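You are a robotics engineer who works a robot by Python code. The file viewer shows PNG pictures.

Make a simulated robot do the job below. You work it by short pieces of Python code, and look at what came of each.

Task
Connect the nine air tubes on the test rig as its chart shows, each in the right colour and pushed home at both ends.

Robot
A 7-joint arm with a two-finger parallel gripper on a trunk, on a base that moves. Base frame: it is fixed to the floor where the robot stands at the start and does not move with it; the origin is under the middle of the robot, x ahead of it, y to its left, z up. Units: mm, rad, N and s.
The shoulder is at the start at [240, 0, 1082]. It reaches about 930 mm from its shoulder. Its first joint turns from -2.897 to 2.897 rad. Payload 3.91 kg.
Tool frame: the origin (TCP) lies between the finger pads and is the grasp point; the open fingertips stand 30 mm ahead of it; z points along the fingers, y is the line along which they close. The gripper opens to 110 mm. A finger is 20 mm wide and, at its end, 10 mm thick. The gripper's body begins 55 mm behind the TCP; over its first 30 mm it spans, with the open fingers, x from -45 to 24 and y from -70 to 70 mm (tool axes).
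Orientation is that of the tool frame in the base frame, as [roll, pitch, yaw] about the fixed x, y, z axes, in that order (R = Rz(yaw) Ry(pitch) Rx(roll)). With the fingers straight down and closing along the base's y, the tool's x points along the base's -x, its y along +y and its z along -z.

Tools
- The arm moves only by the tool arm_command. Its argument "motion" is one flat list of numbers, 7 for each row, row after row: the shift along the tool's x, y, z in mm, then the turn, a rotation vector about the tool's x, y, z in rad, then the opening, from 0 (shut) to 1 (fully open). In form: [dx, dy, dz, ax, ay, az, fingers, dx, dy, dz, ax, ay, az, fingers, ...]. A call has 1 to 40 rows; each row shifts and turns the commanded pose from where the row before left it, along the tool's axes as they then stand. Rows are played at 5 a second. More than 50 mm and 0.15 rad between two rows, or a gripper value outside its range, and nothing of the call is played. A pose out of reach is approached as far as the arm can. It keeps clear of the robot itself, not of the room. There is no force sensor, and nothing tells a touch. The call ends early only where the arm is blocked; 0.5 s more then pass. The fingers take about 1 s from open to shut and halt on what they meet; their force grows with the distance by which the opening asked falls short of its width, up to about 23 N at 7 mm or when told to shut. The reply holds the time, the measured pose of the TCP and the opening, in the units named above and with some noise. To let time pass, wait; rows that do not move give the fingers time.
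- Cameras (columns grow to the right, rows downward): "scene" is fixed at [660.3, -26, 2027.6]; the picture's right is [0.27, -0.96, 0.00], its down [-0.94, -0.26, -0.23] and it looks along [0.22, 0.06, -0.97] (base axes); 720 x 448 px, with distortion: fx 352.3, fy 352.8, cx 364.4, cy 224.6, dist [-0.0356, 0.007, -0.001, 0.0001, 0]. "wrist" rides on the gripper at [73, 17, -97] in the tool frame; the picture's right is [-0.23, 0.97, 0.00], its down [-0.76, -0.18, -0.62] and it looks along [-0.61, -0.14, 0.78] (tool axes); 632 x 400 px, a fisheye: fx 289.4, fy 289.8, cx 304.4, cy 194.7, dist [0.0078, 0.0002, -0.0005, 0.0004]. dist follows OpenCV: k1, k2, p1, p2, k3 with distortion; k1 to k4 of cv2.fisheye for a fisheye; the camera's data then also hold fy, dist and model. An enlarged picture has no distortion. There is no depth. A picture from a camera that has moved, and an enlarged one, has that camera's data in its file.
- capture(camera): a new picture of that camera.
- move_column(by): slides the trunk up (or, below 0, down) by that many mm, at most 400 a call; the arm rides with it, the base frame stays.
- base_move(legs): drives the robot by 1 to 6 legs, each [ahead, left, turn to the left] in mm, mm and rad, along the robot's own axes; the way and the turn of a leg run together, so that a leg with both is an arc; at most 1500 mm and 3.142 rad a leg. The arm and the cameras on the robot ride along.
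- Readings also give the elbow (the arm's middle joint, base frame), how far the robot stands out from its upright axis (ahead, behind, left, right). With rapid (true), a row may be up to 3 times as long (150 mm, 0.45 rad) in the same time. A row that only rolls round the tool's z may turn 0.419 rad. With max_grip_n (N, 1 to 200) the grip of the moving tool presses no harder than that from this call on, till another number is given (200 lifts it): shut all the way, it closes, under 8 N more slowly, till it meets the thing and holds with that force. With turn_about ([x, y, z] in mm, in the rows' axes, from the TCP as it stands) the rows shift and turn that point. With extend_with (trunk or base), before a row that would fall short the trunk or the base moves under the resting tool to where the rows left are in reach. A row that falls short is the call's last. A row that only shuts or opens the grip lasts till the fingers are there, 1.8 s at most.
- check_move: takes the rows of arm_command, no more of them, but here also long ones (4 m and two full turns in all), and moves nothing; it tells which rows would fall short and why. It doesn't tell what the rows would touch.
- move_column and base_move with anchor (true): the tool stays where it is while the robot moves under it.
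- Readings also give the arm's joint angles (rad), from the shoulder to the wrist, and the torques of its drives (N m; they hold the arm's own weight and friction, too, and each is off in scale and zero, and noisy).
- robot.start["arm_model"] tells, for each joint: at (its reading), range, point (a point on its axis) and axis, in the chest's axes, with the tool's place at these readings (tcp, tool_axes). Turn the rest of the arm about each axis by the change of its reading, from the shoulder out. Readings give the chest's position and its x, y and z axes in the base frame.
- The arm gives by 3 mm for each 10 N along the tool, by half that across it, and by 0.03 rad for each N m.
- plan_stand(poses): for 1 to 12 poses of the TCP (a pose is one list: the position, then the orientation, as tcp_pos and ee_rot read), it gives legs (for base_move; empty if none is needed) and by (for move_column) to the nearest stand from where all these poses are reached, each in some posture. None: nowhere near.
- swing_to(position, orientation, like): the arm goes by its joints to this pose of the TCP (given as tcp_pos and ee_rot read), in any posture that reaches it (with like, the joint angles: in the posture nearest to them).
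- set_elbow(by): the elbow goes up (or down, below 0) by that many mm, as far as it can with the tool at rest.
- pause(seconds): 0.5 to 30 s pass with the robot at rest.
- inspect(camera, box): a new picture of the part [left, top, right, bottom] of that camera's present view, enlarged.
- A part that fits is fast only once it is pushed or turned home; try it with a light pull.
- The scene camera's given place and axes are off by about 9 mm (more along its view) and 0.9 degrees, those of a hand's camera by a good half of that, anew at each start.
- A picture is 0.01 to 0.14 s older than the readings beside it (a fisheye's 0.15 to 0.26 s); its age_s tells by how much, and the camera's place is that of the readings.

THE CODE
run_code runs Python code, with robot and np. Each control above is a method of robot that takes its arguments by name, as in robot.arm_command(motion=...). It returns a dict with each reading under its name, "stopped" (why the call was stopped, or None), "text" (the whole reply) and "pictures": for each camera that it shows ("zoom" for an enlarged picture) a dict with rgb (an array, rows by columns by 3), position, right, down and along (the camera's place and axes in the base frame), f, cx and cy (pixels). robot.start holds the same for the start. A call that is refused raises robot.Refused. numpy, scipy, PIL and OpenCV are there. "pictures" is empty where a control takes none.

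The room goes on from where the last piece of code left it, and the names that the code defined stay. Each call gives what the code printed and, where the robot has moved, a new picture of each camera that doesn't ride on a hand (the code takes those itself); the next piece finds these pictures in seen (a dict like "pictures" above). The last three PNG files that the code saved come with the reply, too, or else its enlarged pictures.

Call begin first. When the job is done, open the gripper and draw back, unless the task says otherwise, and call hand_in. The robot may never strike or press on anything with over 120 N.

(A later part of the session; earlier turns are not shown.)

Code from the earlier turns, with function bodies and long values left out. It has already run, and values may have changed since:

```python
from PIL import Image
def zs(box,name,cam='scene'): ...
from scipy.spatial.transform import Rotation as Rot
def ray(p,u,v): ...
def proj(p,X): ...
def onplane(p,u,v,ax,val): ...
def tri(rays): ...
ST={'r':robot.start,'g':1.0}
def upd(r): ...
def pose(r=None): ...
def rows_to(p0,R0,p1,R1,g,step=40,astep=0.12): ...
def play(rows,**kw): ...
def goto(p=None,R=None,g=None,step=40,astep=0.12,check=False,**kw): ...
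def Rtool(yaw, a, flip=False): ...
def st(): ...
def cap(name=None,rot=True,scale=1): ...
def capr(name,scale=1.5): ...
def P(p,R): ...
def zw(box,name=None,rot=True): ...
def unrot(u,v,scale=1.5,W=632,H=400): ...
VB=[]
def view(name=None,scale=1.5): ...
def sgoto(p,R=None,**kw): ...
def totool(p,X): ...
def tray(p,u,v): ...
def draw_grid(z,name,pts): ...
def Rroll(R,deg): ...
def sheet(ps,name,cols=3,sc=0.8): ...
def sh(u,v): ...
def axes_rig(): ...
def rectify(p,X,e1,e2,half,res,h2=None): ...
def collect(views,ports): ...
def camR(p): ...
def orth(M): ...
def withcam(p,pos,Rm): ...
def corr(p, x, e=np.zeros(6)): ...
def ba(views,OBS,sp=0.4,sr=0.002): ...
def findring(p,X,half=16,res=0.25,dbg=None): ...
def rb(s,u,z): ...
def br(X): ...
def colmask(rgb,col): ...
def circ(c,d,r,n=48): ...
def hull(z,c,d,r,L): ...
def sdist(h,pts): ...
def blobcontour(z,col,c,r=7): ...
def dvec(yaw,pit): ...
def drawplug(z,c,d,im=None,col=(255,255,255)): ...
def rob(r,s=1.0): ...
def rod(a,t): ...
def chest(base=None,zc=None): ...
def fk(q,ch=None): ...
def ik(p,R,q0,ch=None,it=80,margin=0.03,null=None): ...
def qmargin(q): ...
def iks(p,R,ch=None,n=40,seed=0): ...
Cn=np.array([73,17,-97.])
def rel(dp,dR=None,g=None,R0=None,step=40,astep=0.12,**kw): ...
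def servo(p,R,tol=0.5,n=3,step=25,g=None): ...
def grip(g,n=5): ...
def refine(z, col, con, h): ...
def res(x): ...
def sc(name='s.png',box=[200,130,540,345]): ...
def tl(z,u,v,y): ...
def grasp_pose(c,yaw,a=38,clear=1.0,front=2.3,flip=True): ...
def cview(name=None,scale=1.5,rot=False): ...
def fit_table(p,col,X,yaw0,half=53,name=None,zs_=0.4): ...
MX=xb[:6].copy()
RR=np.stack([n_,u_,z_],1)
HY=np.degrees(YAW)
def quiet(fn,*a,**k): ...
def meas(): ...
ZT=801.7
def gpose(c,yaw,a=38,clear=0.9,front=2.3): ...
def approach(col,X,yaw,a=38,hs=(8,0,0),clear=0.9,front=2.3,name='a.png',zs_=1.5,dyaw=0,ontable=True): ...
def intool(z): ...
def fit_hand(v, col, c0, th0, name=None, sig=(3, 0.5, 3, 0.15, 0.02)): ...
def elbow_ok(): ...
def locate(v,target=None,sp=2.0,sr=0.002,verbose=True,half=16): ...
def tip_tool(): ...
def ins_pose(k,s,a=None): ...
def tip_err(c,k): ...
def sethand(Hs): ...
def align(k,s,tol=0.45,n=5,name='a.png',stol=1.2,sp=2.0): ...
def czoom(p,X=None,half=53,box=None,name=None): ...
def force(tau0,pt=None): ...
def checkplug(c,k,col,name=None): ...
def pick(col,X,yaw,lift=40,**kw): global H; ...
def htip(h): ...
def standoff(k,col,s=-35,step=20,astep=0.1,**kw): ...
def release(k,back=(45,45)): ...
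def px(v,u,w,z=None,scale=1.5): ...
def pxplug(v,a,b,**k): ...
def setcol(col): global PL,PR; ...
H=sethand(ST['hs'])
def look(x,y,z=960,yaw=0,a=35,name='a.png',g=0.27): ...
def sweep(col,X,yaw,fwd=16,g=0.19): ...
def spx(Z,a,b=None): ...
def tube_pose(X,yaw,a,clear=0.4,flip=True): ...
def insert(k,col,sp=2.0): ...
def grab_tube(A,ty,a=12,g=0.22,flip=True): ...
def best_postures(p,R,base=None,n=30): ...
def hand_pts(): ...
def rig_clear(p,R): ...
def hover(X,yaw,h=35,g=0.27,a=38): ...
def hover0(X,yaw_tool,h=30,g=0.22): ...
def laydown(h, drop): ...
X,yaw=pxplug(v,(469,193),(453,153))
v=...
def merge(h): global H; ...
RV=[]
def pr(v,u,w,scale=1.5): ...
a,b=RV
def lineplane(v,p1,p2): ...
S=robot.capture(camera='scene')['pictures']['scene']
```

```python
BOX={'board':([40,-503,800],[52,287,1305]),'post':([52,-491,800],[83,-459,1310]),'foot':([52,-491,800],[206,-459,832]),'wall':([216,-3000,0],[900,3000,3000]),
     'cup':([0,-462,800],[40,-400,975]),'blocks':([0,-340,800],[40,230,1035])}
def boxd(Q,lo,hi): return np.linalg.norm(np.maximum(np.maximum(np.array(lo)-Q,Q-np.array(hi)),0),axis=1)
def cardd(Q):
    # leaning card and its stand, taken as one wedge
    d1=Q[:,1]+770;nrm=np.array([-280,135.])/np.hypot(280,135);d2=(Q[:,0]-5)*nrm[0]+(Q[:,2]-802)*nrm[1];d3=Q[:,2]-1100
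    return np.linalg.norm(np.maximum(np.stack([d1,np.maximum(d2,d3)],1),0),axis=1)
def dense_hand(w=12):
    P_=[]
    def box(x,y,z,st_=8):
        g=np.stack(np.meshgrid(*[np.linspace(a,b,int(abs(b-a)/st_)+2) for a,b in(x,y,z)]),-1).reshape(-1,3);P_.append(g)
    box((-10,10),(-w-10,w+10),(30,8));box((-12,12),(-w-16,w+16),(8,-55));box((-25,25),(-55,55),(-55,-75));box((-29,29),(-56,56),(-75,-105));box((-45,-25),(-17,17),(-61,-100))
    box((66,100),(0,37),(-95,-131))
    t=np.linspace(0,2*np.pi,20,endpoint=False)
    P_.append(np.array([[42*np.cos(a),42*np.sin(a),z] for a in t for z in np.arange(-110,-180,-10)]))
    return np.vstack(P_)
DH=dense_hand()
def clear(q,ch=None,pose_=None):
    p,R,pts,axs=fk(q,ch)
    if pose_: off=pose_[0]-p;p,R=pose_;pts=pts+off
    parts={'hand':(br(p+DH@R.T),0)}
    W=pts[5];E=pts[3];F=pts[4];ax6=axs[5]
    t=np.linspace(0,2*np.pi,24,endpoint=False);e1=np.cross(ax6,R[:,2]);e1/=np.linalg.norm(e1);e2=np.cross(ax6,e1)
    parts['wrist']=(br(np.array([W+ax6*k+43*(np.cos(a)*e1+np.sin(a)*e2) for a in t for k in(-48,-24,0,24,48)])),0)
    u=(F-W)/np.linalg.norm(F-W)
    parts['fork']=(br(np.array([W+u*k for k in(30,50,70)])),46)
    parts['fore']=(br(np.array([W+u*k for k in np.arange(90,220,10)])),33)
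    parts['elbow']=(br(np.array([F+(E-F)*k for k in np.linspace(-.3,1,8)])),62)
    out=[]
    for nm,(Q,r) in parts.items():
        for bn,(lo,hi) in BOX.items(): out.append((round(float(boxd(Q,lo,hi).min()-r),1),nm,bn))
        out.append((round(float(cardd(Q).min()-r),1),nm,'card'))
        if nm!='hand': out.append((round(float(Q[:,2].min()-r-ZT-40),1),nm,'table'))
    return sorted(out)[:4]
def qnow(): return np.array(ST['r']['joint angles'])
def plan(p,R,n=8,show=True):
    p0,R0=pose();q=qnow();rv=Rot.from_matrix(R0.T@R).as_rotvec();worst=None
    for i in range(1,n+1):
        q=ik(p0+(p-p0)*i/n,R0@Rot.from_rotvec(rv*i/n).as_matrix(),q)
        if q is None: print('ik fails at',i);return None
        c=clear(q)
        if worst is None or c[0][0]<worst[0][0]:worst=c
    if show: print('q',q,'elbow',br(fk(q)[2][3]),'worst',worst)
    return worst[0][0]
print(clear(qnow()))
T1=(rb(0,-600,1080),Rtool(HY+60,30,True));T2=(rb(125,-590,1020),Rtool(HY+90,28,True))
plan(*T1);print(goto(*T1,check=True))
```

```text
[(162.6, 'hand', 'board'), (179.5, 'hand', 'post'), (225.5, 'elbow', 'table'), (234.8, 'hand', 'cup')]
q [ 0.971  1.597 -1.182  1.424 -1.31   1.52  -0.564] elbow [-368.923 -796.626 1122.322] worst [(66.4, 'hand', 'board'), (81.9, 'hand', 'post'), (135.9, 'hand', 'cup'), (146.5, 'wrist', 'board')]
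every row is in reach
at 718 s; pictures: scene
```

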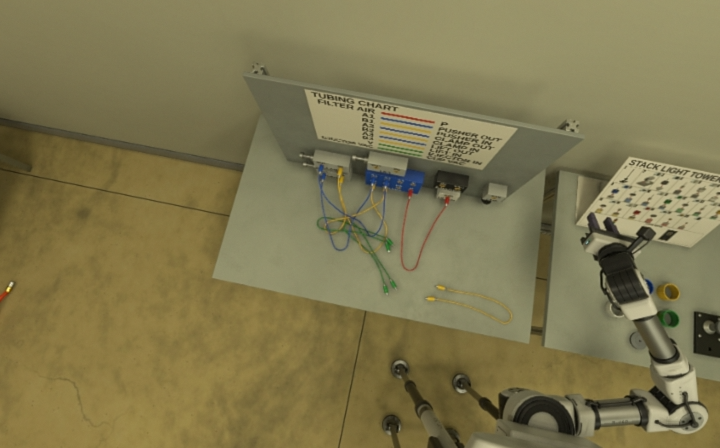

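```python
sgoto(rb(-35,-600,1080),T1[1],step=20,astep=0.08)
r=upd(robot.base_move(legs=[[35,0,0]]));upd(robot.pause(seconds=2));st();print(clear(qnow()))
plan(*T2);print(goto(*T2,check=True));v=cview('a.png')
```

```text
t 725.1 tcp [1124.2, -507.6, 1080.2] rot [-3.141, -0.524, 1.126] open 33.5 q [1.051, 1.566, -1.155, 1.574, -1.314, 1.529, -0.49] elbow [787.5, -749.8, 1112.2] base [319.6, -484.8, 0.063] trunk [-615.0, 68.0]
[(66.8, 'hand', 'board'), (82.2, 'hand', 'post'), (136.7, 'hand', 'cup'), (148.3, 'wrist', 'board')]
q [ 0.492  1.626 -1.246  0.559 -1.323  1.749 -1.442] elbow [-229.209 -662.358 1131.66 ] worst [(35.0, 'hand', 'wall'), (42.2, 'wrist', 'wall'), (69.4, 'hand', 'post'), (74.1, 'wrist', 'card')]
every row is in reach
at 725 s; pictures: scene, a.png
```

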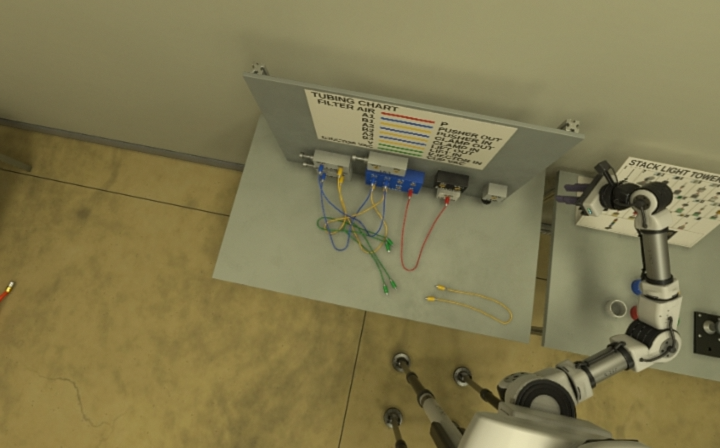

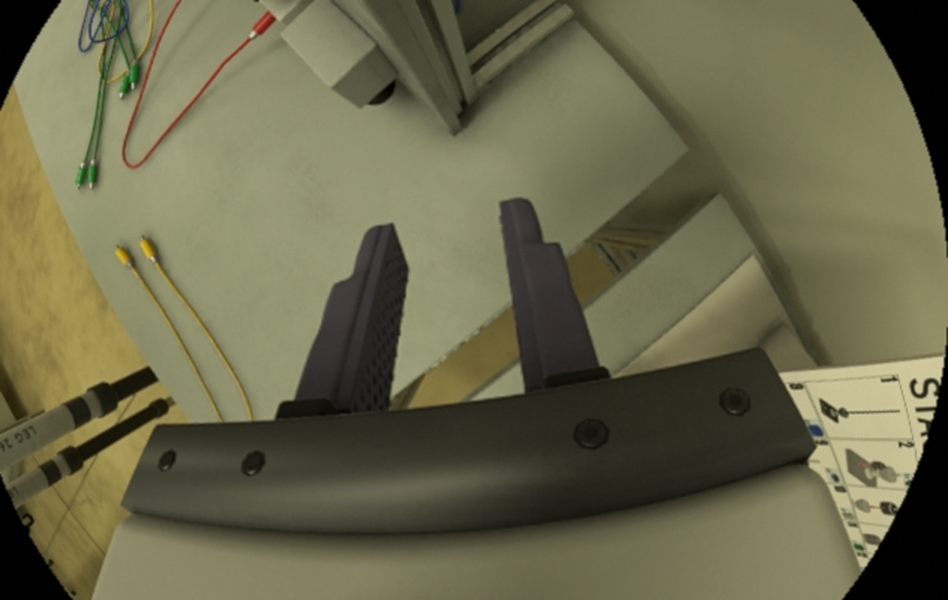

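```python
def careful(p,R,n=3,minc=6,step=12,g=None):
    p0,R0=pose();rv=Rot.from_matrix(R0.T@R).as_rotvec()
    for i in range(1,n+1):
        pi,Ri=p0+(p-p0)*i/n,R0@Rot.from_rotvec(rv*i/n).as_matrix()
        w=plan(pi,Ri,n=3,show=False)
        if w is None or w<minc: print('halt: predicted clearance',w);plan(pi,Ri,n=3);return False
        r=sgoto(pi,Ri,step=step,astep=0.06,g=g)
        if r is None or r.get('stopped'):return False
        print(br(pose()[0]),'elbow',br(ST['r']['elbow']),clear(qnow())[:3])
    upd(robot.pause(seconds=0.5));return True
careful(*T2,g=0.2);st()
v=cview('a.png');RV.append(v)
```

```text
[  39.708 -596.167 1061.   ] elbow [-318.511 -785.876 1107.7  ] [(54.9, 'hand', 'board'), (66.9, 'hand', 'post'), (122.2, 'hand', 'card')]
[  84.414 -591.991 1039.3  ] elbow [-274.926 -738.856 1115.7  ] [(60.2, 'hand', 'post'), (62.2, 'hand', 'board'), (77.9, 'hand', 'wall')]
[ 125.232 -589.897 1018.1  ] elbow [-228.815 -659.333 1133.7  ] [(34.9, 'hand', 'wall'), (42.3, 'wrist', 'wall'), (69.6, 'hand', 'post')]
t 729.6 tcp [1248.4, -487.3, 1018.1] rot [-3.139, -0.49, 1.652] open 22.3 q [0.49, 1.628, -1.246, 0.553, -1.321, 1.751, -1.445] elbow [904.0, -587.6, 1128.6] base [319.6, -484.8, 0.063] trunk [-615.0, 68.0]
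at 730 s; pictures: scene, a.png
```

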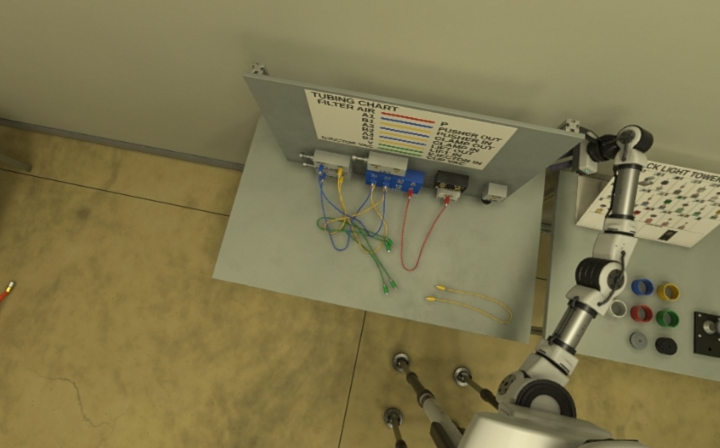

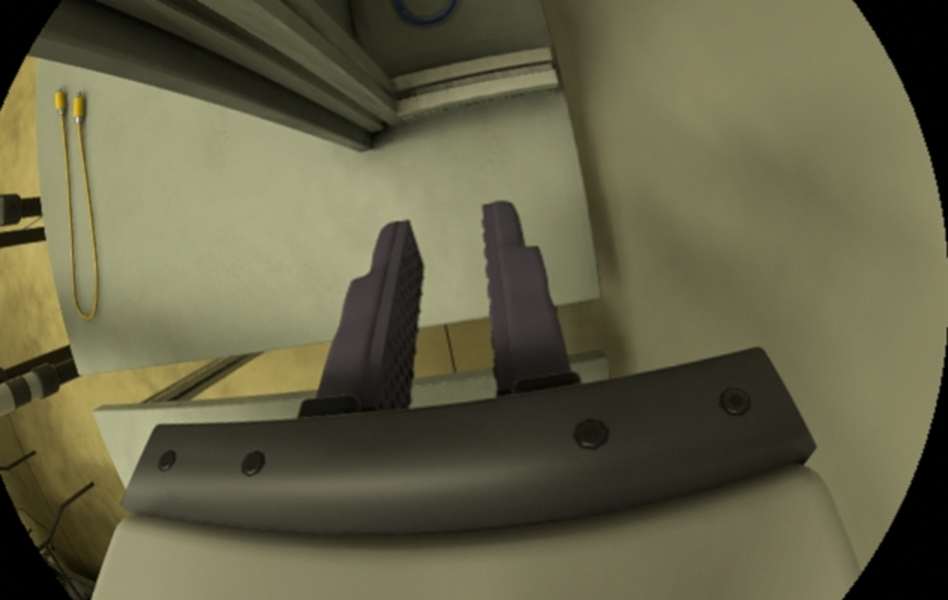

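```python
for nm,uv,zz in [('apex',(425,22),ZT+2.5),('left',(397,2),ZT+2.5),('right',(455,2),ZT+2.5),('board corner',(361,151),ZT),('board back',(373,149),ZT),('post back bottom',(402,123),ZT),('foot end',(557,91),ZT),('foot end top',(551,48),ZT+30),('table corner',(599,297),ZT)]:
    print(nm,br(px(v,*uv,z=zz)))
z=czoom(v,box=[220,0,400,130],name='a.png')
for tgt in [(rb(149,-400,832),Rtool(HY+90,28,True)),(rb(149,-380,832),Rtool(HY+90,38,True))]:
    for base in (None,(345,-485,0.063),(345,-560,0.063),(345,-620,0.2)):
        ch=chest(base) if base else None
        q=ik(*tgt,qnow(),ch)
        print(base,q,clear(q,ch) if q is not None else None)
```

```text
apex [ 114.029 -406.485  804.2  ]
left [  94.905 -380.731  804.2  ]
right [ 141.102 -394.219  804.2  ]
board corner [  42.395 -501.005  801.7  ]
board back [  52.555 -501.939  801.7  ]
post back bottom [  79.742 -486.952  801.7  ]
foot end [ 203.518 -485.935  801.7  ]
foot end top [ 201.492 -460.275  831.7  ]
table corner [ 207.321 -650.911  801.7  ]
None [ 0.213  1.377 -1.326  0.528 -1.403  1.4   -1.345] [(-21.5, 'fork', 'post'), (-13.7, 'fork', 'board'), (-12.2, 'fore', 'board'), (-3.0, 'fore', 'post')]
(345, -485, 0.063) [ 0.365  1.336 -1.36   0.846 -1.436  1.37  -1.182] [(-12.5, 'fork', 'post'), (-5.5, 'fork', 'board'), (1.8, 'fore', 'board'), (8.0, 'wrist', 'post')]
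(345, -560, 0.063) [ 0.199  1.355 -1.358  0.728 -1.431  1.328 -1.142] [(-9.9, 'fork', 'post'), (-2.2, 'fork', 'board'), (6.5, 'fore', 'board'), (6.9, 'wrist', 'post')]
(345, -620, 0.2) [ 0.237  1.369 -1.338  0.602 -1.428  1.325 -1.172] [(-11.1, 'fork', 'post'), (-3.7, 'fork', 'board'), (4.3, 'fore', 'board'), (7.7, 'wrist', 'post')]
None [ 0.2    1.336 -1.24   0.483 -1.314  1.379 -1.42 ] [(-14.4, 'fork', 'post'), (-11.0, 'fork', 'board'), (-6.9, 'fore', 'board'), (3.2, 'fore', 'post')]
(345, -485, 0.063) [ 0.362  1.277 -1.283  0.824 -1.355  1.332 -1.25 ] [(-6.1, 'fork', 'post'), (-1.6, 'fork', 'board'), (7.5, 'fore', 'board'), (10.0, 'hand', 'post')]
(345, -560, 0.063) [ 0.2    1.299 -1.277  0.713 -1.353  1.279 -1.214] [(-3.2, 'fork', 'post'), (2.2, 'fork', 'board'), (8.9, 'wrist', 'post'), (10.0, 'hand', 'post')]
(345, -620, 0.2) [ 0.238  1.318 -1.254  0.588 -1.348  1.276 -1.246] [(-4.3, 'fork', 'post'), (0.8, 'fork', 'board'), (9.9, 'wrist', 'post'), (10.0, 'hand', 'post')]
at 730 s; pictures: a.png
```

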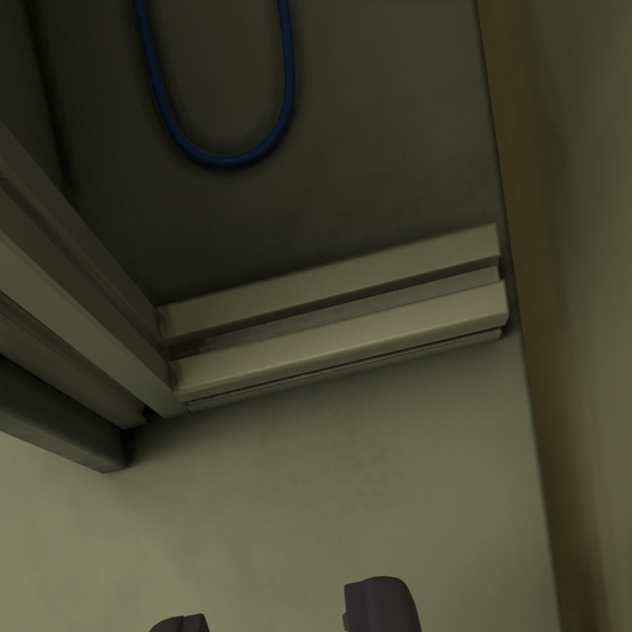

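```python
BOX['post']=([52,-490,800],[82,-459,1310])
for a_ in (42,46):
  for uc in (-388,-394):
    tp,tR=tube_pose(rb(149,uc+1,0),HY+90,a_)
    for base in (None,(350,-485,0.063),(355,-580,0.063)):
        ch=chest(base) if base else None
        q=ik(tp,tR,qnow(),ch)
        print(a_,uc,base,q,clear(q,ch) if q is not None else None)
```

```text
42 -388 None [ 0.229  1.319 -1.204  0.456 -1.275  1.4   -1.487] [(8.6, 'fork', 'board'), (10.4, 'hand', 'post'), (11.6, 'hand', 'wall'), (13.1, 'fork', 'post')]
42 -388 (350, -485, 0.063) [ 0.421  1.242 -1.256  0.856 -1.323  1.341 -1.293] [(10.4, 'hand', 'post'), (11.6, 'hand', 'wall'), (13.1, 'wrist', 'wall'), (14.3, 'hand', 'foot')]
42 -388 (355, -580, 0.063) [ 0.253  1.258 -1.258  0.796 -1.333  1.255 -1.211] [(10.4, 'hand', 'post'), (10.4, 'wrist', 'wall'), (11.6, 'hand', 'wall'), (14.3, 'hand', 'foot')]
42 -394 None [ 0.235  1.32  -1.203  0.451 -1.274  1.407 -1.496] [(10.4, 'hand', 'post'), (11.6, 'hand', 'wall'), (13.1, 'fork', 'board'), (14.3, 'hand', 'foot')]
42 -394 (350, -485, 0.063) [ 0.429  1.242 -1.256  0.854 -1.321  1.347 -1.301] [(10.4, 'hand', 'post'), (11.6, 'hand', 'wall'), (13.3, 'wrist', 'wall'), (14.3, 'hand', 'foot')]
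42 -394 (355, -580, 0.063) [ 0.264  1.256 -1.258  0.802 -1.333  1.26  -1.215] [(10.4, 'hand', 'post'), (10.6, 'wrist', 'wall'), (11.6, 'hand', 'wall'), (14.3, 'hand', 'foot')]
46 -388 None [ 0.218  1.308 -1.166  0.4   -1.235  1.414 -1.546] [(8.1, 'hand', 'foot'), (10.4, 'hand', 'post'), (11.6, 'hand', 'wall'), (16.4, 'fork', 'board')]
46 -388 (350, -485, 0.063) [ 0.426  1.217 -1.224  0.834 -1.285  1.342 -1.339] [(8.1, 'hand', 'foot'), (10.4, 'hand', 'post'), (11.6, 'hand', 'wall'), (14.7, 'wrist', 'wall')]
46 -388 (355, -580, 0.063) [ 0.264  1.23  -1.225  0.789 -1.298  1.248 -1.256] [(8.1, 'hand', 'foot'), (10.4, 'hand', 'post'), (11.6, 'hand', 'wall'), (11.9, 'wrist', 'wall')]
46 -394 None [ 0.222  1.31  -1.165  0.392 -1.233  1.421 -1.556] [(8.1, 'hand', 'foot'), (10.4, 'hand', 'post'), (11.6, 'hand', 'wall'), (21.0, 'fork', 'board')]
46 -394 (350, -485, 0.063) [ 0.433  1.218 -1.223  0.832 -1.284  1.349 -1.347] [(8.1, 'hand', 'foot'), (10.4, 'hand', 'post'), (11.6, 'hand', 'wall'), (15.0, 'wrist', 'wall')]
46 -394 (355, -580, 0.063) [ 0.275  1.228 -1.225  0.794 -1.298  1.254 -1.261] [(8.1, 'hand', 'foot'), (10.4, 'hand', 'post'), (11.6, 'hand', 'wall'), (12.0, 'wrist', 'wall')]
at 730 s; pictures: none, as the robot has not moved
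```

```python
r=upd(robot.base_move(legs=[[30,0,0]],anchor=True));upd(robot.pause(seconds=2));st();print(clear(qnow()))
ok=careful(rb(147,-570,965),Rtool(HY+90,32,True),n=2,g=0.27)
if ok: ok=careful(rb(149,-495,905),Rtool(HY+90,42,True),n=3,step=8)
st();v=cview('a.png');print(br(v['tcp']))
```

```text
t 732.9 tcp [1248.5, -488.1, 1021.1] rot [-3.139, -0.49, 1.652] open 22.3 q [0.646, 1.58, -1.23, 0.86, -1.302, 1.724, -1.297] elbow [910.6, -637.3, 1113.4] base [351.6, -483.5, 0.062] trunk [-615.0, 68.0]
[(33.3, 'hand', 'wall'), (35.2, 'wrist', 'wall'), (70.9, 'wrist', 'card'), (72.1, 'fork', 'wall')]
[ 134.755 -580.46   993.   ] elbow [-217.394 -699.028 1104.2  ] [(22.6, 'hand', 'wall'), (25.6, 'wrist', 'wall'), (58.9, 'fork', 'card')]
[ 148.131 -570.544  965.6  ] elbow [-209.953 -684.499 1089.5  ] [(10.2, 'hand', 'wall'), (15.3, 'wrist', 'wall'), (47.4, 'wrist', 'card')]
[ 148.486 -544.783  944.4  ] elbow [-209.57  -683.527 1070.5  ] [(9.2, 'hand', 'wall'), (13.3, 'wrist', 'wall'), (45.3, 'wrist', 'card')]
[ 148.234 -520.276  924.3  ] elbow [-209.385 -678.927 1054.6  ] [(9.3, 'hand', 'wall'), (13.2, 'wrist', 'wall'), (43.9, 'hand', 'post')]
[ 149.752 -496.219  906.   ] elbow [-210.469 -672.714 1035.6  ] [(9.3, 'hand', 'wall'), (13.2, 'wrist', 'wall'), (26.9, 'hand', 'post')]
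t 739.8 tcp [1265.1, -391.9, 905.8] rot [3.136, -0.729, 1.659] open 29.5 q [0.532, 1.356, -1.211, 0.815, -1.262, 1.51, -1.353] elbow [920.9, -597.8, 1035.6] base [351.6, -483.5, 0.062] trunk [-615.0, 68.0]
[ 150.254 -496.434  907.647]
at 740 s; pictures: scene, a.png
```

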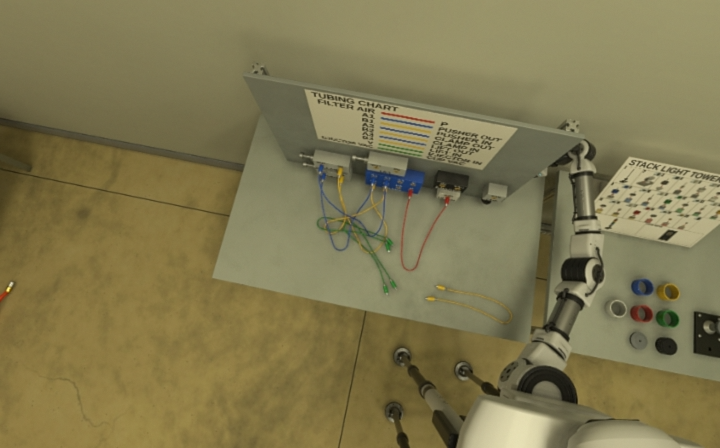

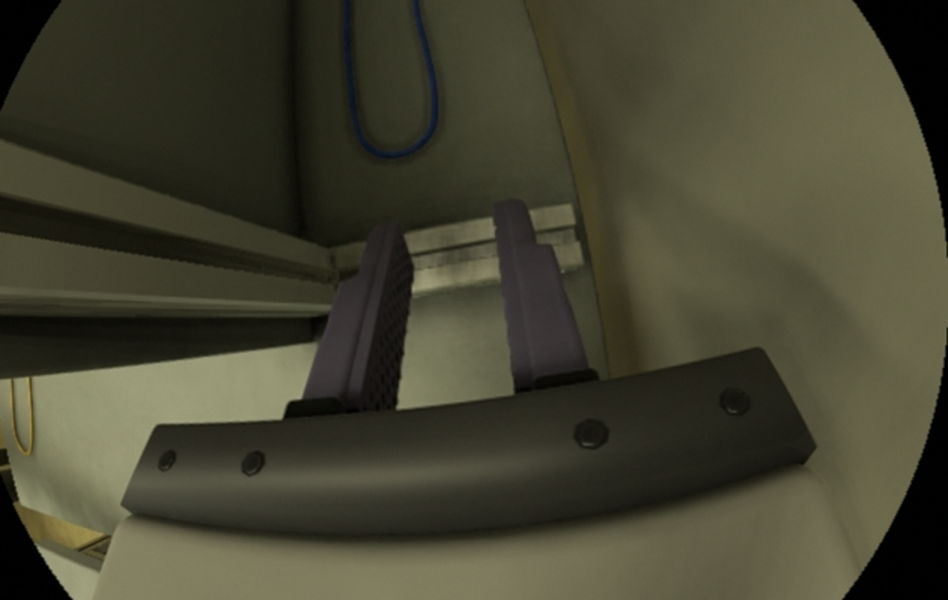

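```python
def onrig(v,uv,ax,val):
    o,d=pr(v,*uv);oo=br(o);dd=RR.T@d;return oo+dd*(val-oo[ax])/dd[ax]
for uv in [(2,141),(150,190),(325,247)]: print('post edge',onrig(v,uv,1,-458))
print('post/foot',br(px(v,331,248,z=ZT+30)),'foot end',br(px(v,572,204,z=ZT+30)),br(px(v,580,241,z=ZT+30)))
for uv in [(393,155),(425,140),(434,120),(435,95),(428,55)]: print('tube',br(px(v,*uv,z=ZT+2.5)))
for uv in [(580,150),(600,230),(590,160)]: print('floor edge',br(px(v,*uv,z=0)))
ok=careful(rb(148.5,-440,885),Rtool(HY+90,42,True),n=2,step=6)
if ok: ok=careful(rb(148.5,-400,852),Rtool(HY+90,42,True),n=2,step=6)
st();v=cview('a.png');print(br(v['tcp']))
```

```text
post edge [  80.086 -458.     992.489]
post edge [  80.041 -458.     945.82 ]
post edge [  80.942 -458.     832.451]
post/foot [  83.793 -458.988  831.7  ] foot end [ 200.794 -460.266  831.7  ] [ 200.955 -477.714  831.7  ]
tube [ 114.983 -407.149  804.2  ]
tube [ 134.226 -402.578  804.2  ]
tube [ 141.042 -391.458  804.2  ]
tube [ 143.998 -375.413  804.2  ]
tube [ 143.968 -346.053  804.2  ]
floor edge [ 389.295 -136.315    0.   ]
floor edge [ 393.333 -343.675    0.   ]
floor edge [ 408.091 -166.33     0.   ]
[ 149.03 -465.35  896.2 ] elbow [-206.769 -664.495 1028.3  ] [(9.1, 'hand', 'wall'), (11.4, 'wrist', 'wall'), (13.8, 'hand', 'post')]
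[ 147.624 -441.449  883.5  ] elbow [-203.176 -655.163 1020.9  ] [(10.1, 'hand', 'wall'), (11.7, 'wrist', 'wall'), (11.9, 'hand', 'post')]
[ 147.844 -419.691  867.4  ] elbow [-204.051 -646.459 1012.8  ] [(9.6, 'hand', 'wall'), (10.7, 'wrist', 'wall'), (12.2, 'hand', 'post')]
[ 148.951 -401.721  853.9  ] elbow [-200.247 -631.023 1006.6  ] [(8.4, 'hand', 'wall'), (9.6, 'wrist', 'wall'), (13.4, 'hand', 'post')]
t 746.6 tcp [1256.3, -297.7, 853.8] rot [-3.141, -0.734, 1.653] open 29.5 q [0.415, 1.279, -1.25, 0.843, -1.3, 1.365, -1.279] elbow [927.6, -555.4, 1006.6] base [351.6, -483.5, 0.062] trunk [-615.0, 68.0]
[ 150.73  -401.414  855.121]
at 747 s; pictures: scene, a.png
```

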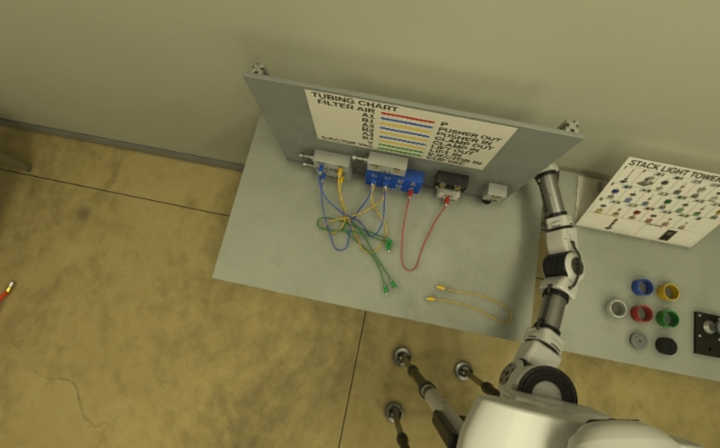

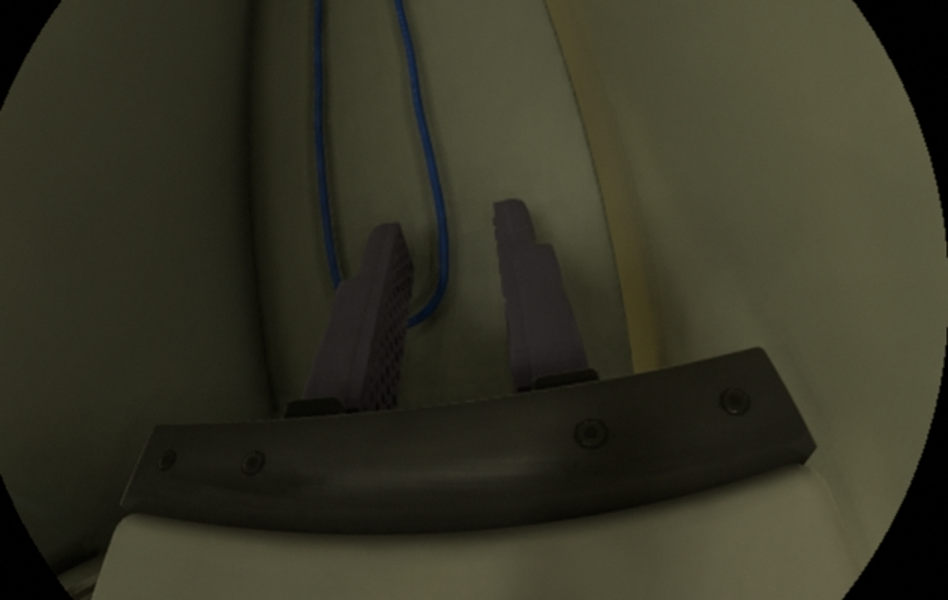

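```python
tp,tR=tube_pose(rb(147.5,-385,0),HY+90,42)
rel(tp+[0,0,6]-v['tcp'],R0=v['R'],step=5);upd(robot.pause(seconds=0.5));v=cview();print(tp-v['tcp'],clear(qnow()))
tau0=np.array(ST['r']['joint torques'])
rel([0,0,tp[2]-v['tcp'][2]],R0=v['R'],step=2);upd(robot.pause(seconds=0.5));v=cview();print(tp-v['tcp'],force(tau0,v['tcp']))
def bright(z,name,k=2.0): Image.fromarray(np.clip(z['rgb']*k,0,255).astype(np.uint8)).save(name)
bright(czoom(v,rb(145,-385,ZT),half=75),'a.png')
grip(0,3)
rel([0,0,15],R0=v['R'],step=5);upd(robot.pause(seconds=0.5));v=cview();bright(v,'b.png');print(ST['r']['opening'])
```

```text
[ 0.535 -0.434 -5.301] [(10.3, 'hand', 'post'), (11.6, 'hand', 'wall'), (12.9, 'wrist', 'wall'), (17.4, 'wrist', 'post')]
[0.13  0.239 0.383] [ 0.184  0.335 -0.088]
opening 2.5
2.5
at 752 s; pictures: scene, a.png, b.png
```

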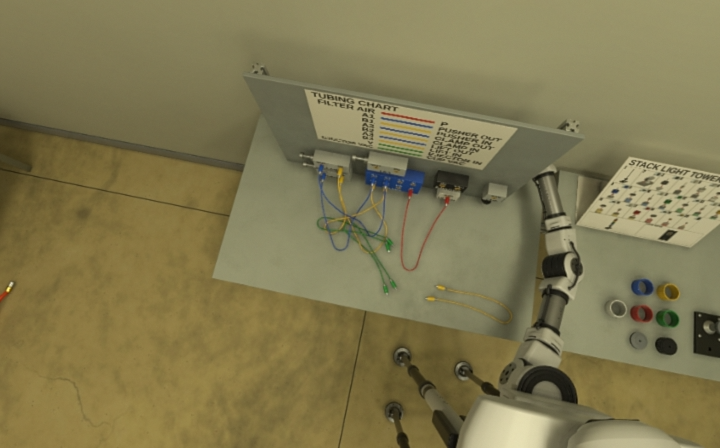

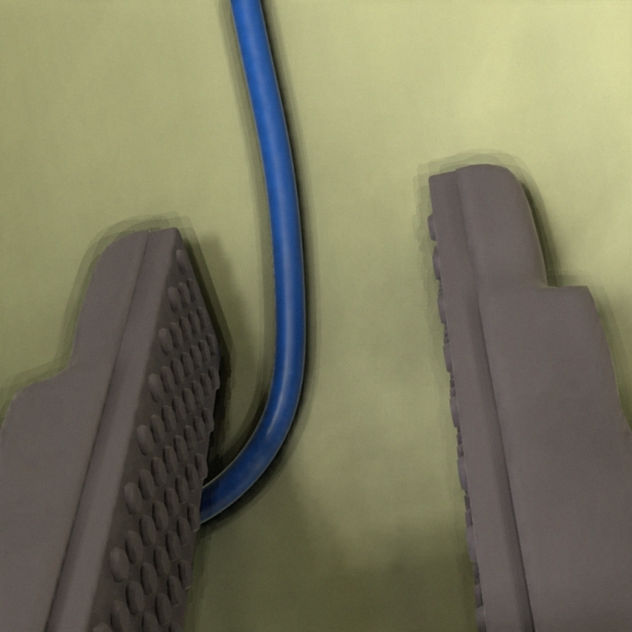

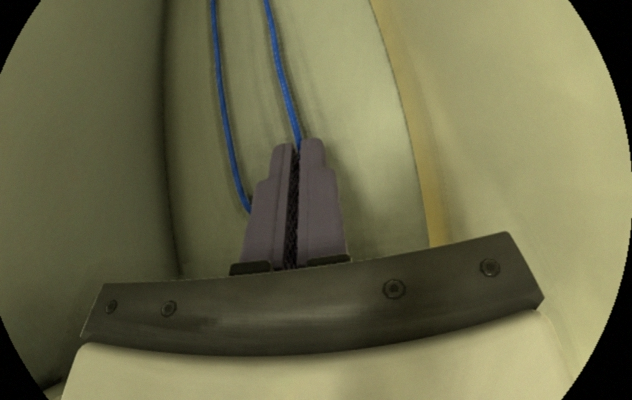

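```python
ok=careful(rb(148,-440,890),Rtool(HY+90,42,True),n=2,step=6)
if ok: ok=careful(rb(148,-500,935),Rtool(HY+90,42,True),n=2,step=8)
if ok: ok=careful(rb(140,-575,1010),Rtool(HY+90,40,True),n=2,step=8)
st();v=cview('a.png')
```

```text
[ 146.301 -417.756  866.4  ] elbow [-205.53  -647.339 1013.5  ] [(10.8, 'hand', 'post'), (11.2, 'hand', 'wall'), (12.0, 'wrist', 'wall')]
[ 149.609 -441.716  891.8  ] elbow [-206.317 -657.91  1025.6  ] [(10.1, 'hand', 'wall'), (11.5, 'hand', 'post'), (12.0, 'wrist', 'wall')]
[ 146.818 -470.182  912.8  ] elbow [-206.207 -669.76  1033.8  ] [(10.6, 'hand', 'wall'), (12.1, 'wrist', 'wall'), (12.4, 'hand', 'post')]
[ 148.877 -500.661  934.5  ] elbow [-210.936 -675.886 1050.6  ] [(9.5, 'hand', 'wall'), (12.6, 'wrist', 'wall'), (32.9, 'hand', 'post')]
[ 145.508 -538.412  972.1  ] elbow [-211.981 -688.343 1070.2  ] [(13.6, 'hand', 'wall'), (17.5, 'wrist', 'wall'), (40.8, 'wrist', 'card')]
[ 138.412 -575.147 1008.9  ] elbow [-213.894 -693.2   1098.4  ] [(18.8, 'hand', 'wall'), (23.1, 'wrist', 'wall'), (40.4, 'fork', 'card')]
t 764.1 tcp [1260.6, -471.4, 1008.9] rot [3.141, -0.697, 1.661] open 2.6 q [0.588, 1.527, -1.168, 0.717, -1.206, 1.709, -1.384] elbow [919.2, -618.5, 1098.4] base [351.6, -483.5, 0.062] trunk [-615.0, 68.0]
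at 764 s; pictures: scene, a.png
```

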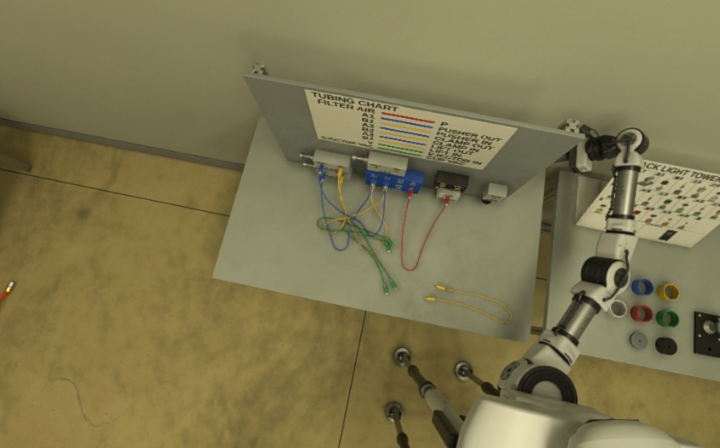

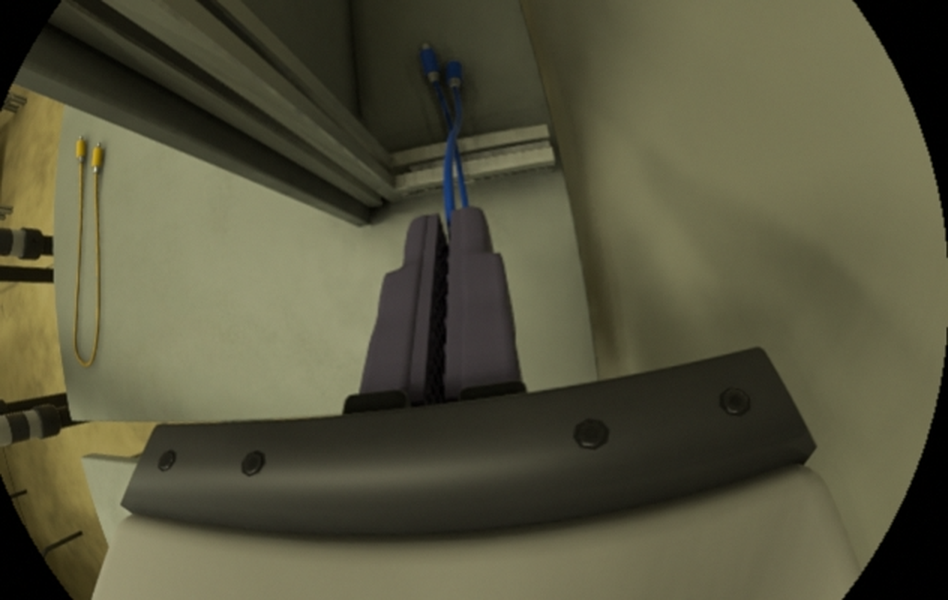

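```python
r=upd(robot.move_column(by=60));print(br(pose()[0]),clear(qnow()))
ok=careful(rb(125,-570,1150),Rtool(HY+90,48,True),n=2,step=8);v=cview('a.png')
if ok: ok=careful(rb(112,-580,1215),Rtool(HY+85,55,True),n=2,step=8)
upd(robot.pause(seconds=1.5));st();v=cview('b.png')
```

```text
[ 138.794 -574.176 1067.3  ] [(20.3, 'hand', 'wall'), (24.5, 'wrist', 'wall'), (59.1, 'fork', 'wall'), (68.1, 'hand', 'post')]
[ 132.392 -572.735 1110.   ] elbow [-217.227 -698.239 1171.6  ] [(27.2, 'hand', 'wall'), (30.0, 'wrist', 'wall'), (61.7, 'hand', 'post')]
[ 124.919 -570.904 1150.5  ] elbow [-219.303 -697.864 1179.   ] [(35.1, 'hand', 'wall'), (36.9, 'wrist', 'wall'), (55.5, 'hand', 'post')]
[ 118.622 -575.393 1182.1  ] elbow [-223.638 -712.452 1189.1  ] [(42.9, 'hand', 'wall'), (47.9, 'wrist', 'wall'), (57.3, 'hand', 'post')]
[ 111.386 -579.101 1215.4  ] elbow [-234.574 -724.38  1191.2  ] [(52.8, 'hand', 'wall'), (60.0, 'hand', 'post'), (61.1, 'hand', 'board')]
t 776.2 tcp [1234.0, -477.9, 1215.0] rot [3.138, -0.957, 1.569] open 2.3 q [0.679, 1.614, -0.984, 0.803, -1.004, 1.733, -1.145] elbow [901.2, -651.3, 1191.2] base [351.6, -483.5, 0.062] trunk [-675.0, 8.0]
at 776 s; pictures: scene, a.png, b.png
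```

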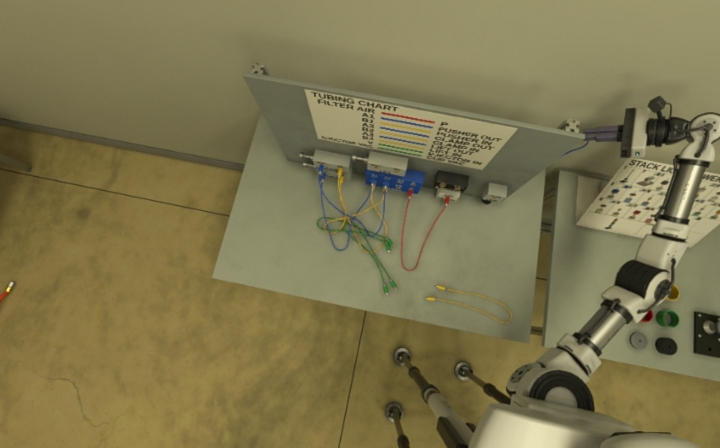

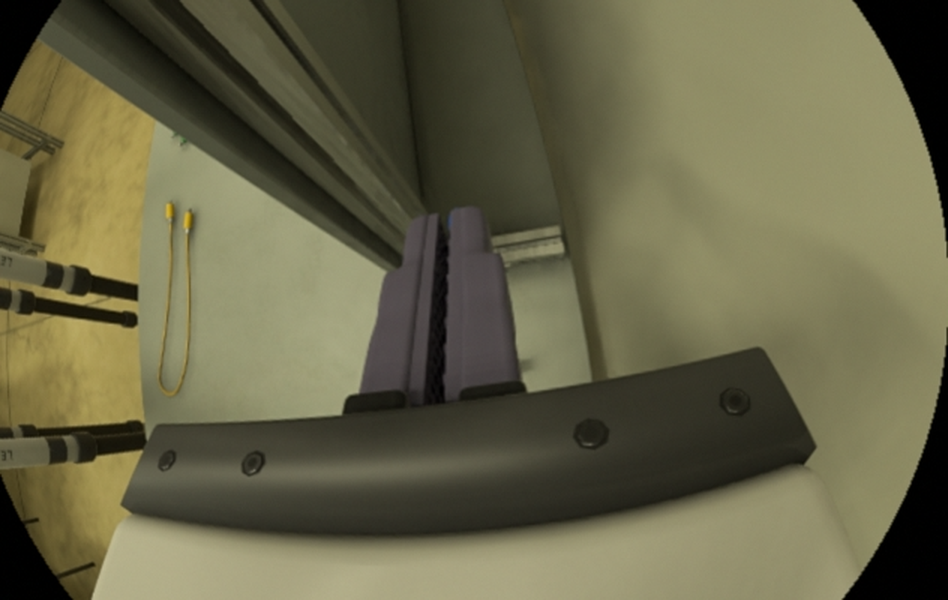

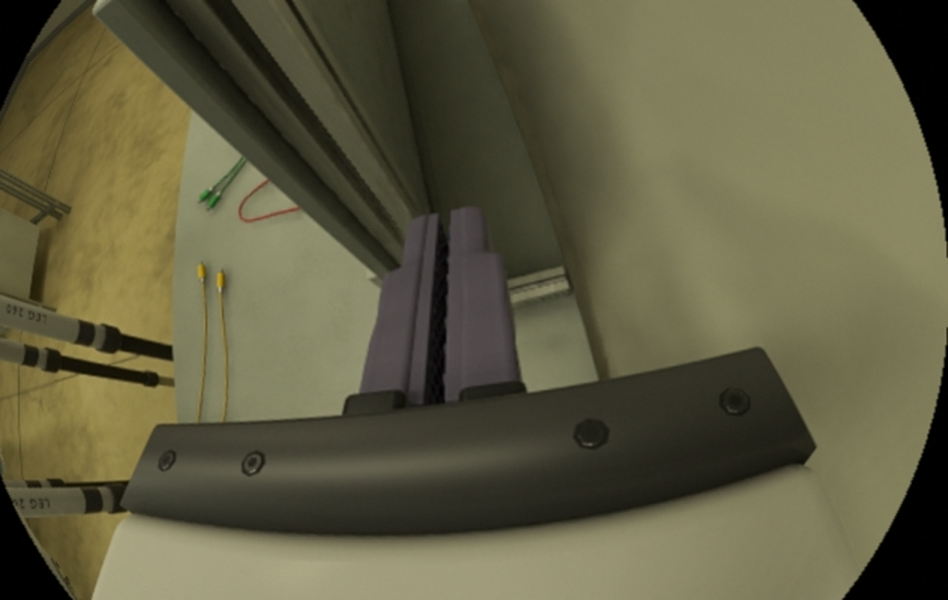

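```python
ok=careful(rb(30,-590,1215),Rtool(HY+70,50,True),n=2,step=10)
upd(robot.pause(seconds=1));zs([480,120,640,240],'a.png');print(ST['r']['opening'])
if ok: ok=careful(rb(-70,-575,1110),Rtool(HY+45,42,True),n=2,step=10)
if ok: ok=careful(rb(-190,-570,980),Rtool(HY+15,38,True),n=2,step=10)
if ok: ok=careful(rb(-280,-565,870),Rtool(HY,35,True),n=2,step=10)
st();v=cview('b.png');zs([440,170,600,330],'c.png')
```

```text
[  70.749 -585.023 1215.4  ] elbow [-280.92  -779.196 1168.6  ] [(48.5, 'hand', 'board'), (61.4, 'hand', 'post'), (97.9, 'hand', 'wall')]
[  31.631 -590.772 1214.9  ] elbow [-321.964 -812.681 1158.2  ] [(57.2, 'hand', 'board'), (73.5, 'hand', 'post'), (142.1, 'hand', 'wall')]
2.2
[ -20.392 -582.895 1162.1  ] elbow [-384.435 -847.981 1131.5  ] [(70.7, 'hand', 'board'), (88.2, 'hand', 'post'), (188.3, 'hand', 'cup')]
[ -69.791 -573.631 1111.6  ] elbow [-438.15  -863.845 1119.7  ] [(100.1, 'hand', 'board'), (117.7, 'hand', 'post'), (156.7, 'hand', 'cup')]
[-131.177 -570.888 1043.5  ] elbow [-503.053 -869.537 1096.1  ] [(150.7, 'hand', 'cup'), (155.0, 'hand', 'board'), (171.9, 'hand', 'post')]
ik fails at 2
halt: predicted clearance None
ik fails at 2
t 791.5 tcp [991.4, -489.7, 1043.5] rot [-3.14, -0.7, 0.603] open 2.7 q [1.569, 1.372, -1.351, 2.443, -1.749, 1.197, 0.328] elbow [645.8, -818.4, 1096.1] base [351.6, -483.5, 0.062] trunk [-675.0, 8.0]
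at 791 s; pictures: scene, a.png, b.png, c.png
```

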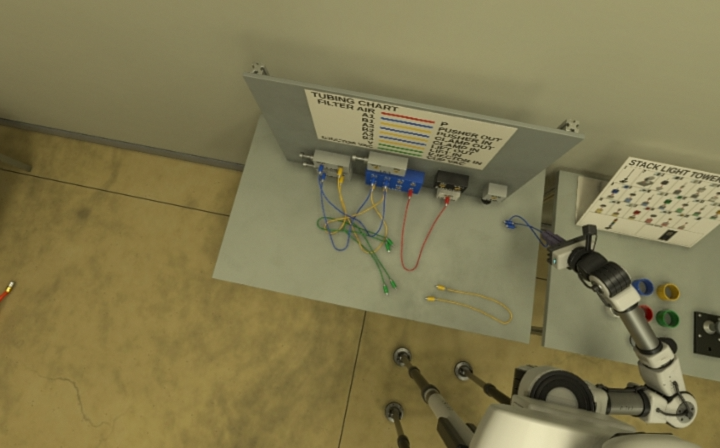

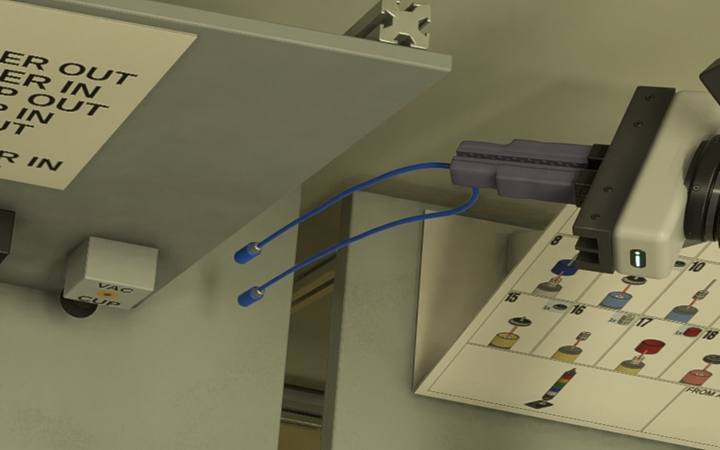

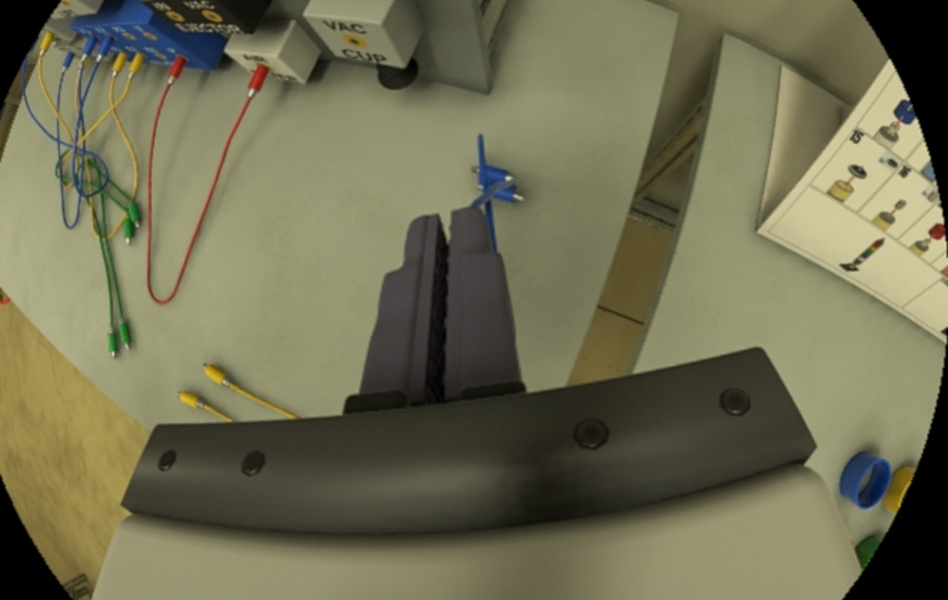

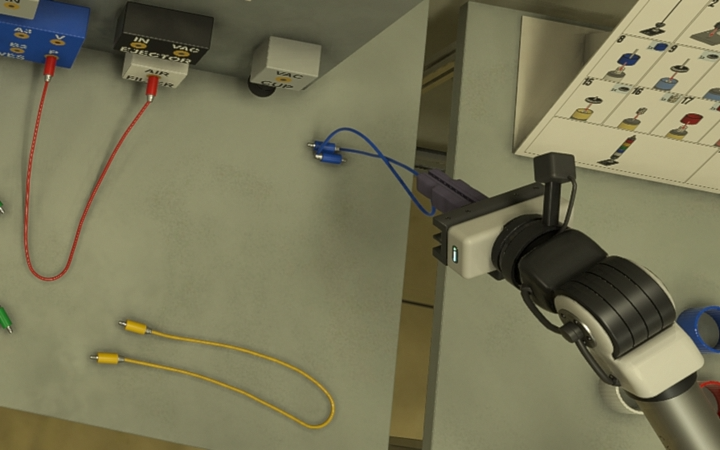

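```python
r=upd(robot.base_move(legs=[[-120,0,0]]));upd(robot.pause(seconds=1.5));st();print(br(pose()[0]))
r=upd(robot.move_column(by=-60))
ok=careful(rb(-290,-560,900),Rtool(HY+25,30,True),n=2,step=10)
st();v=cview('b.png');zs([440,170,600,330],'c.png')
```

```text
t 794.6 tcp [871.3, -499.7, 1044.3] rot [-3.14, -0.7, 0.603] open 2.7 q [1.567, 1.372, -1.351, 2.443, -1.749, 1.197, 0.328] elbow [527.5, -824.1, 1096.0] base [228.2, -490.0, 0.07] trunk [-675.0, 7.0]
[-251.692 -570.81  1044.3  ]
[-270.092 -565.252  943.   ] elbow [-626.209 -868.635 1033.4  ] [(127.9, 'elbow', 'table'), (189.3, 'fore', 'table'), (207.6, 'fork', 'table')]
[-290.866 -559.294  898.4  ] elbow [-628.375 -866.948 1026.3  ] [(119.5, 'elbow', 'table'), (167.9, 'fore', 'table'), (177.4, 'fork', 'table')]
t 800.3 tcp [831.3, -491.6, 898.4] rot [3.141, -0.528, 0.518] open 2.7 q [1.583, 1.361, -1.59, 2.536, -1.958, 1.267, 0.51] elbow [520.7, -826.3, 1026.3] base [228.8, -492.9, 0.069] trunk [-615.0, 67.0]
at 800 s; pictures: scene, b.png, c.png
```

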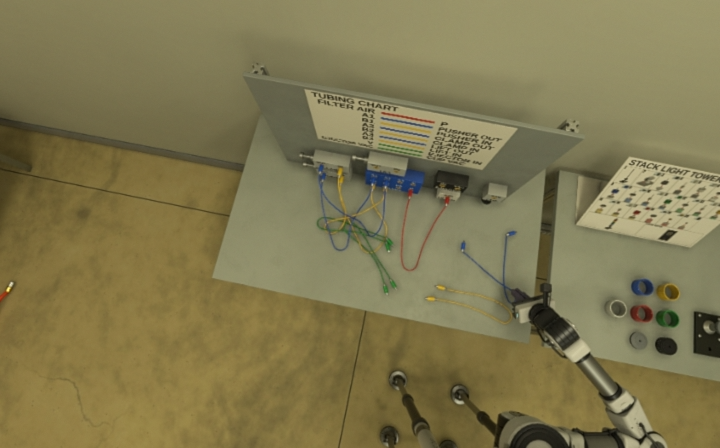

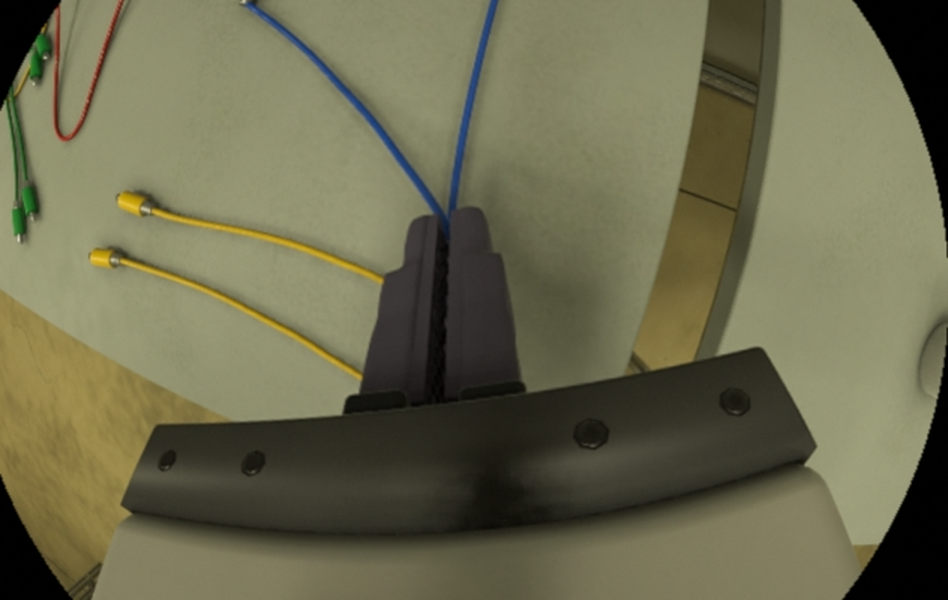

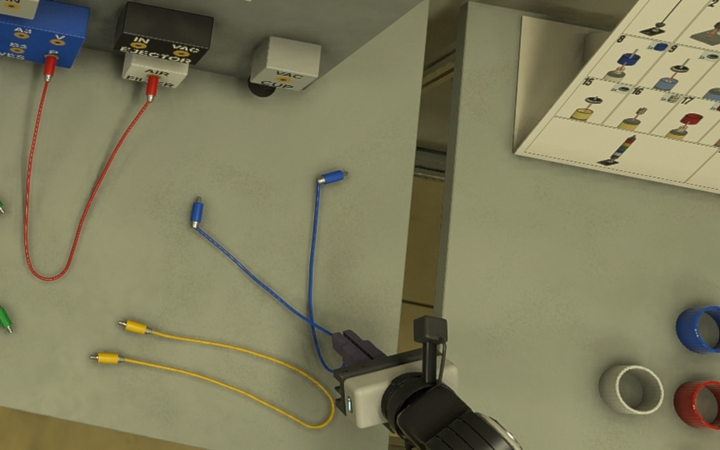

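```python
ok=careful(rb(-265,-545,838),Rtool(HY+25,30,True),n=2,step=6)
grip(0.25,3);rel([0,0,100],step=20)
sgoto([850,-520,1050],Rtool(30,30,True));upd(robot.pause(seconds=1));st()
Z=zs([350,170,560,345],'c.png')
```

```text
[-277.882 -551.653  869.   ] elbow [-613.498 -860.67  1006.5  ] [(103.1, 'elbow', 'table'), (143.8, 'fore', 'table'), (149.3, 'fork', 'table')]
[-264.359 -545.964  838.6  ] elbow [-598.439 -855.813  992.2  ] [(87.8, 'elbow', 'table'), (120.6, 'fore', 'table'), (121.2, 'wrist', 'table')]
opening 27.5
t 809.0 tcp [849.0, -519.6, 1049.2] rot [3.14, -0.526, 0.527] open 27.5 q [1.518, 1.529, -1.126, 2.384, -1.489, 1.422, 0.424] elbow [542.7, -829.2, 1097.8] base [228.8, -492.9, 0.069] trunk [-615.0, 67.0]
at 809 s; pictures: scene, c.png
```

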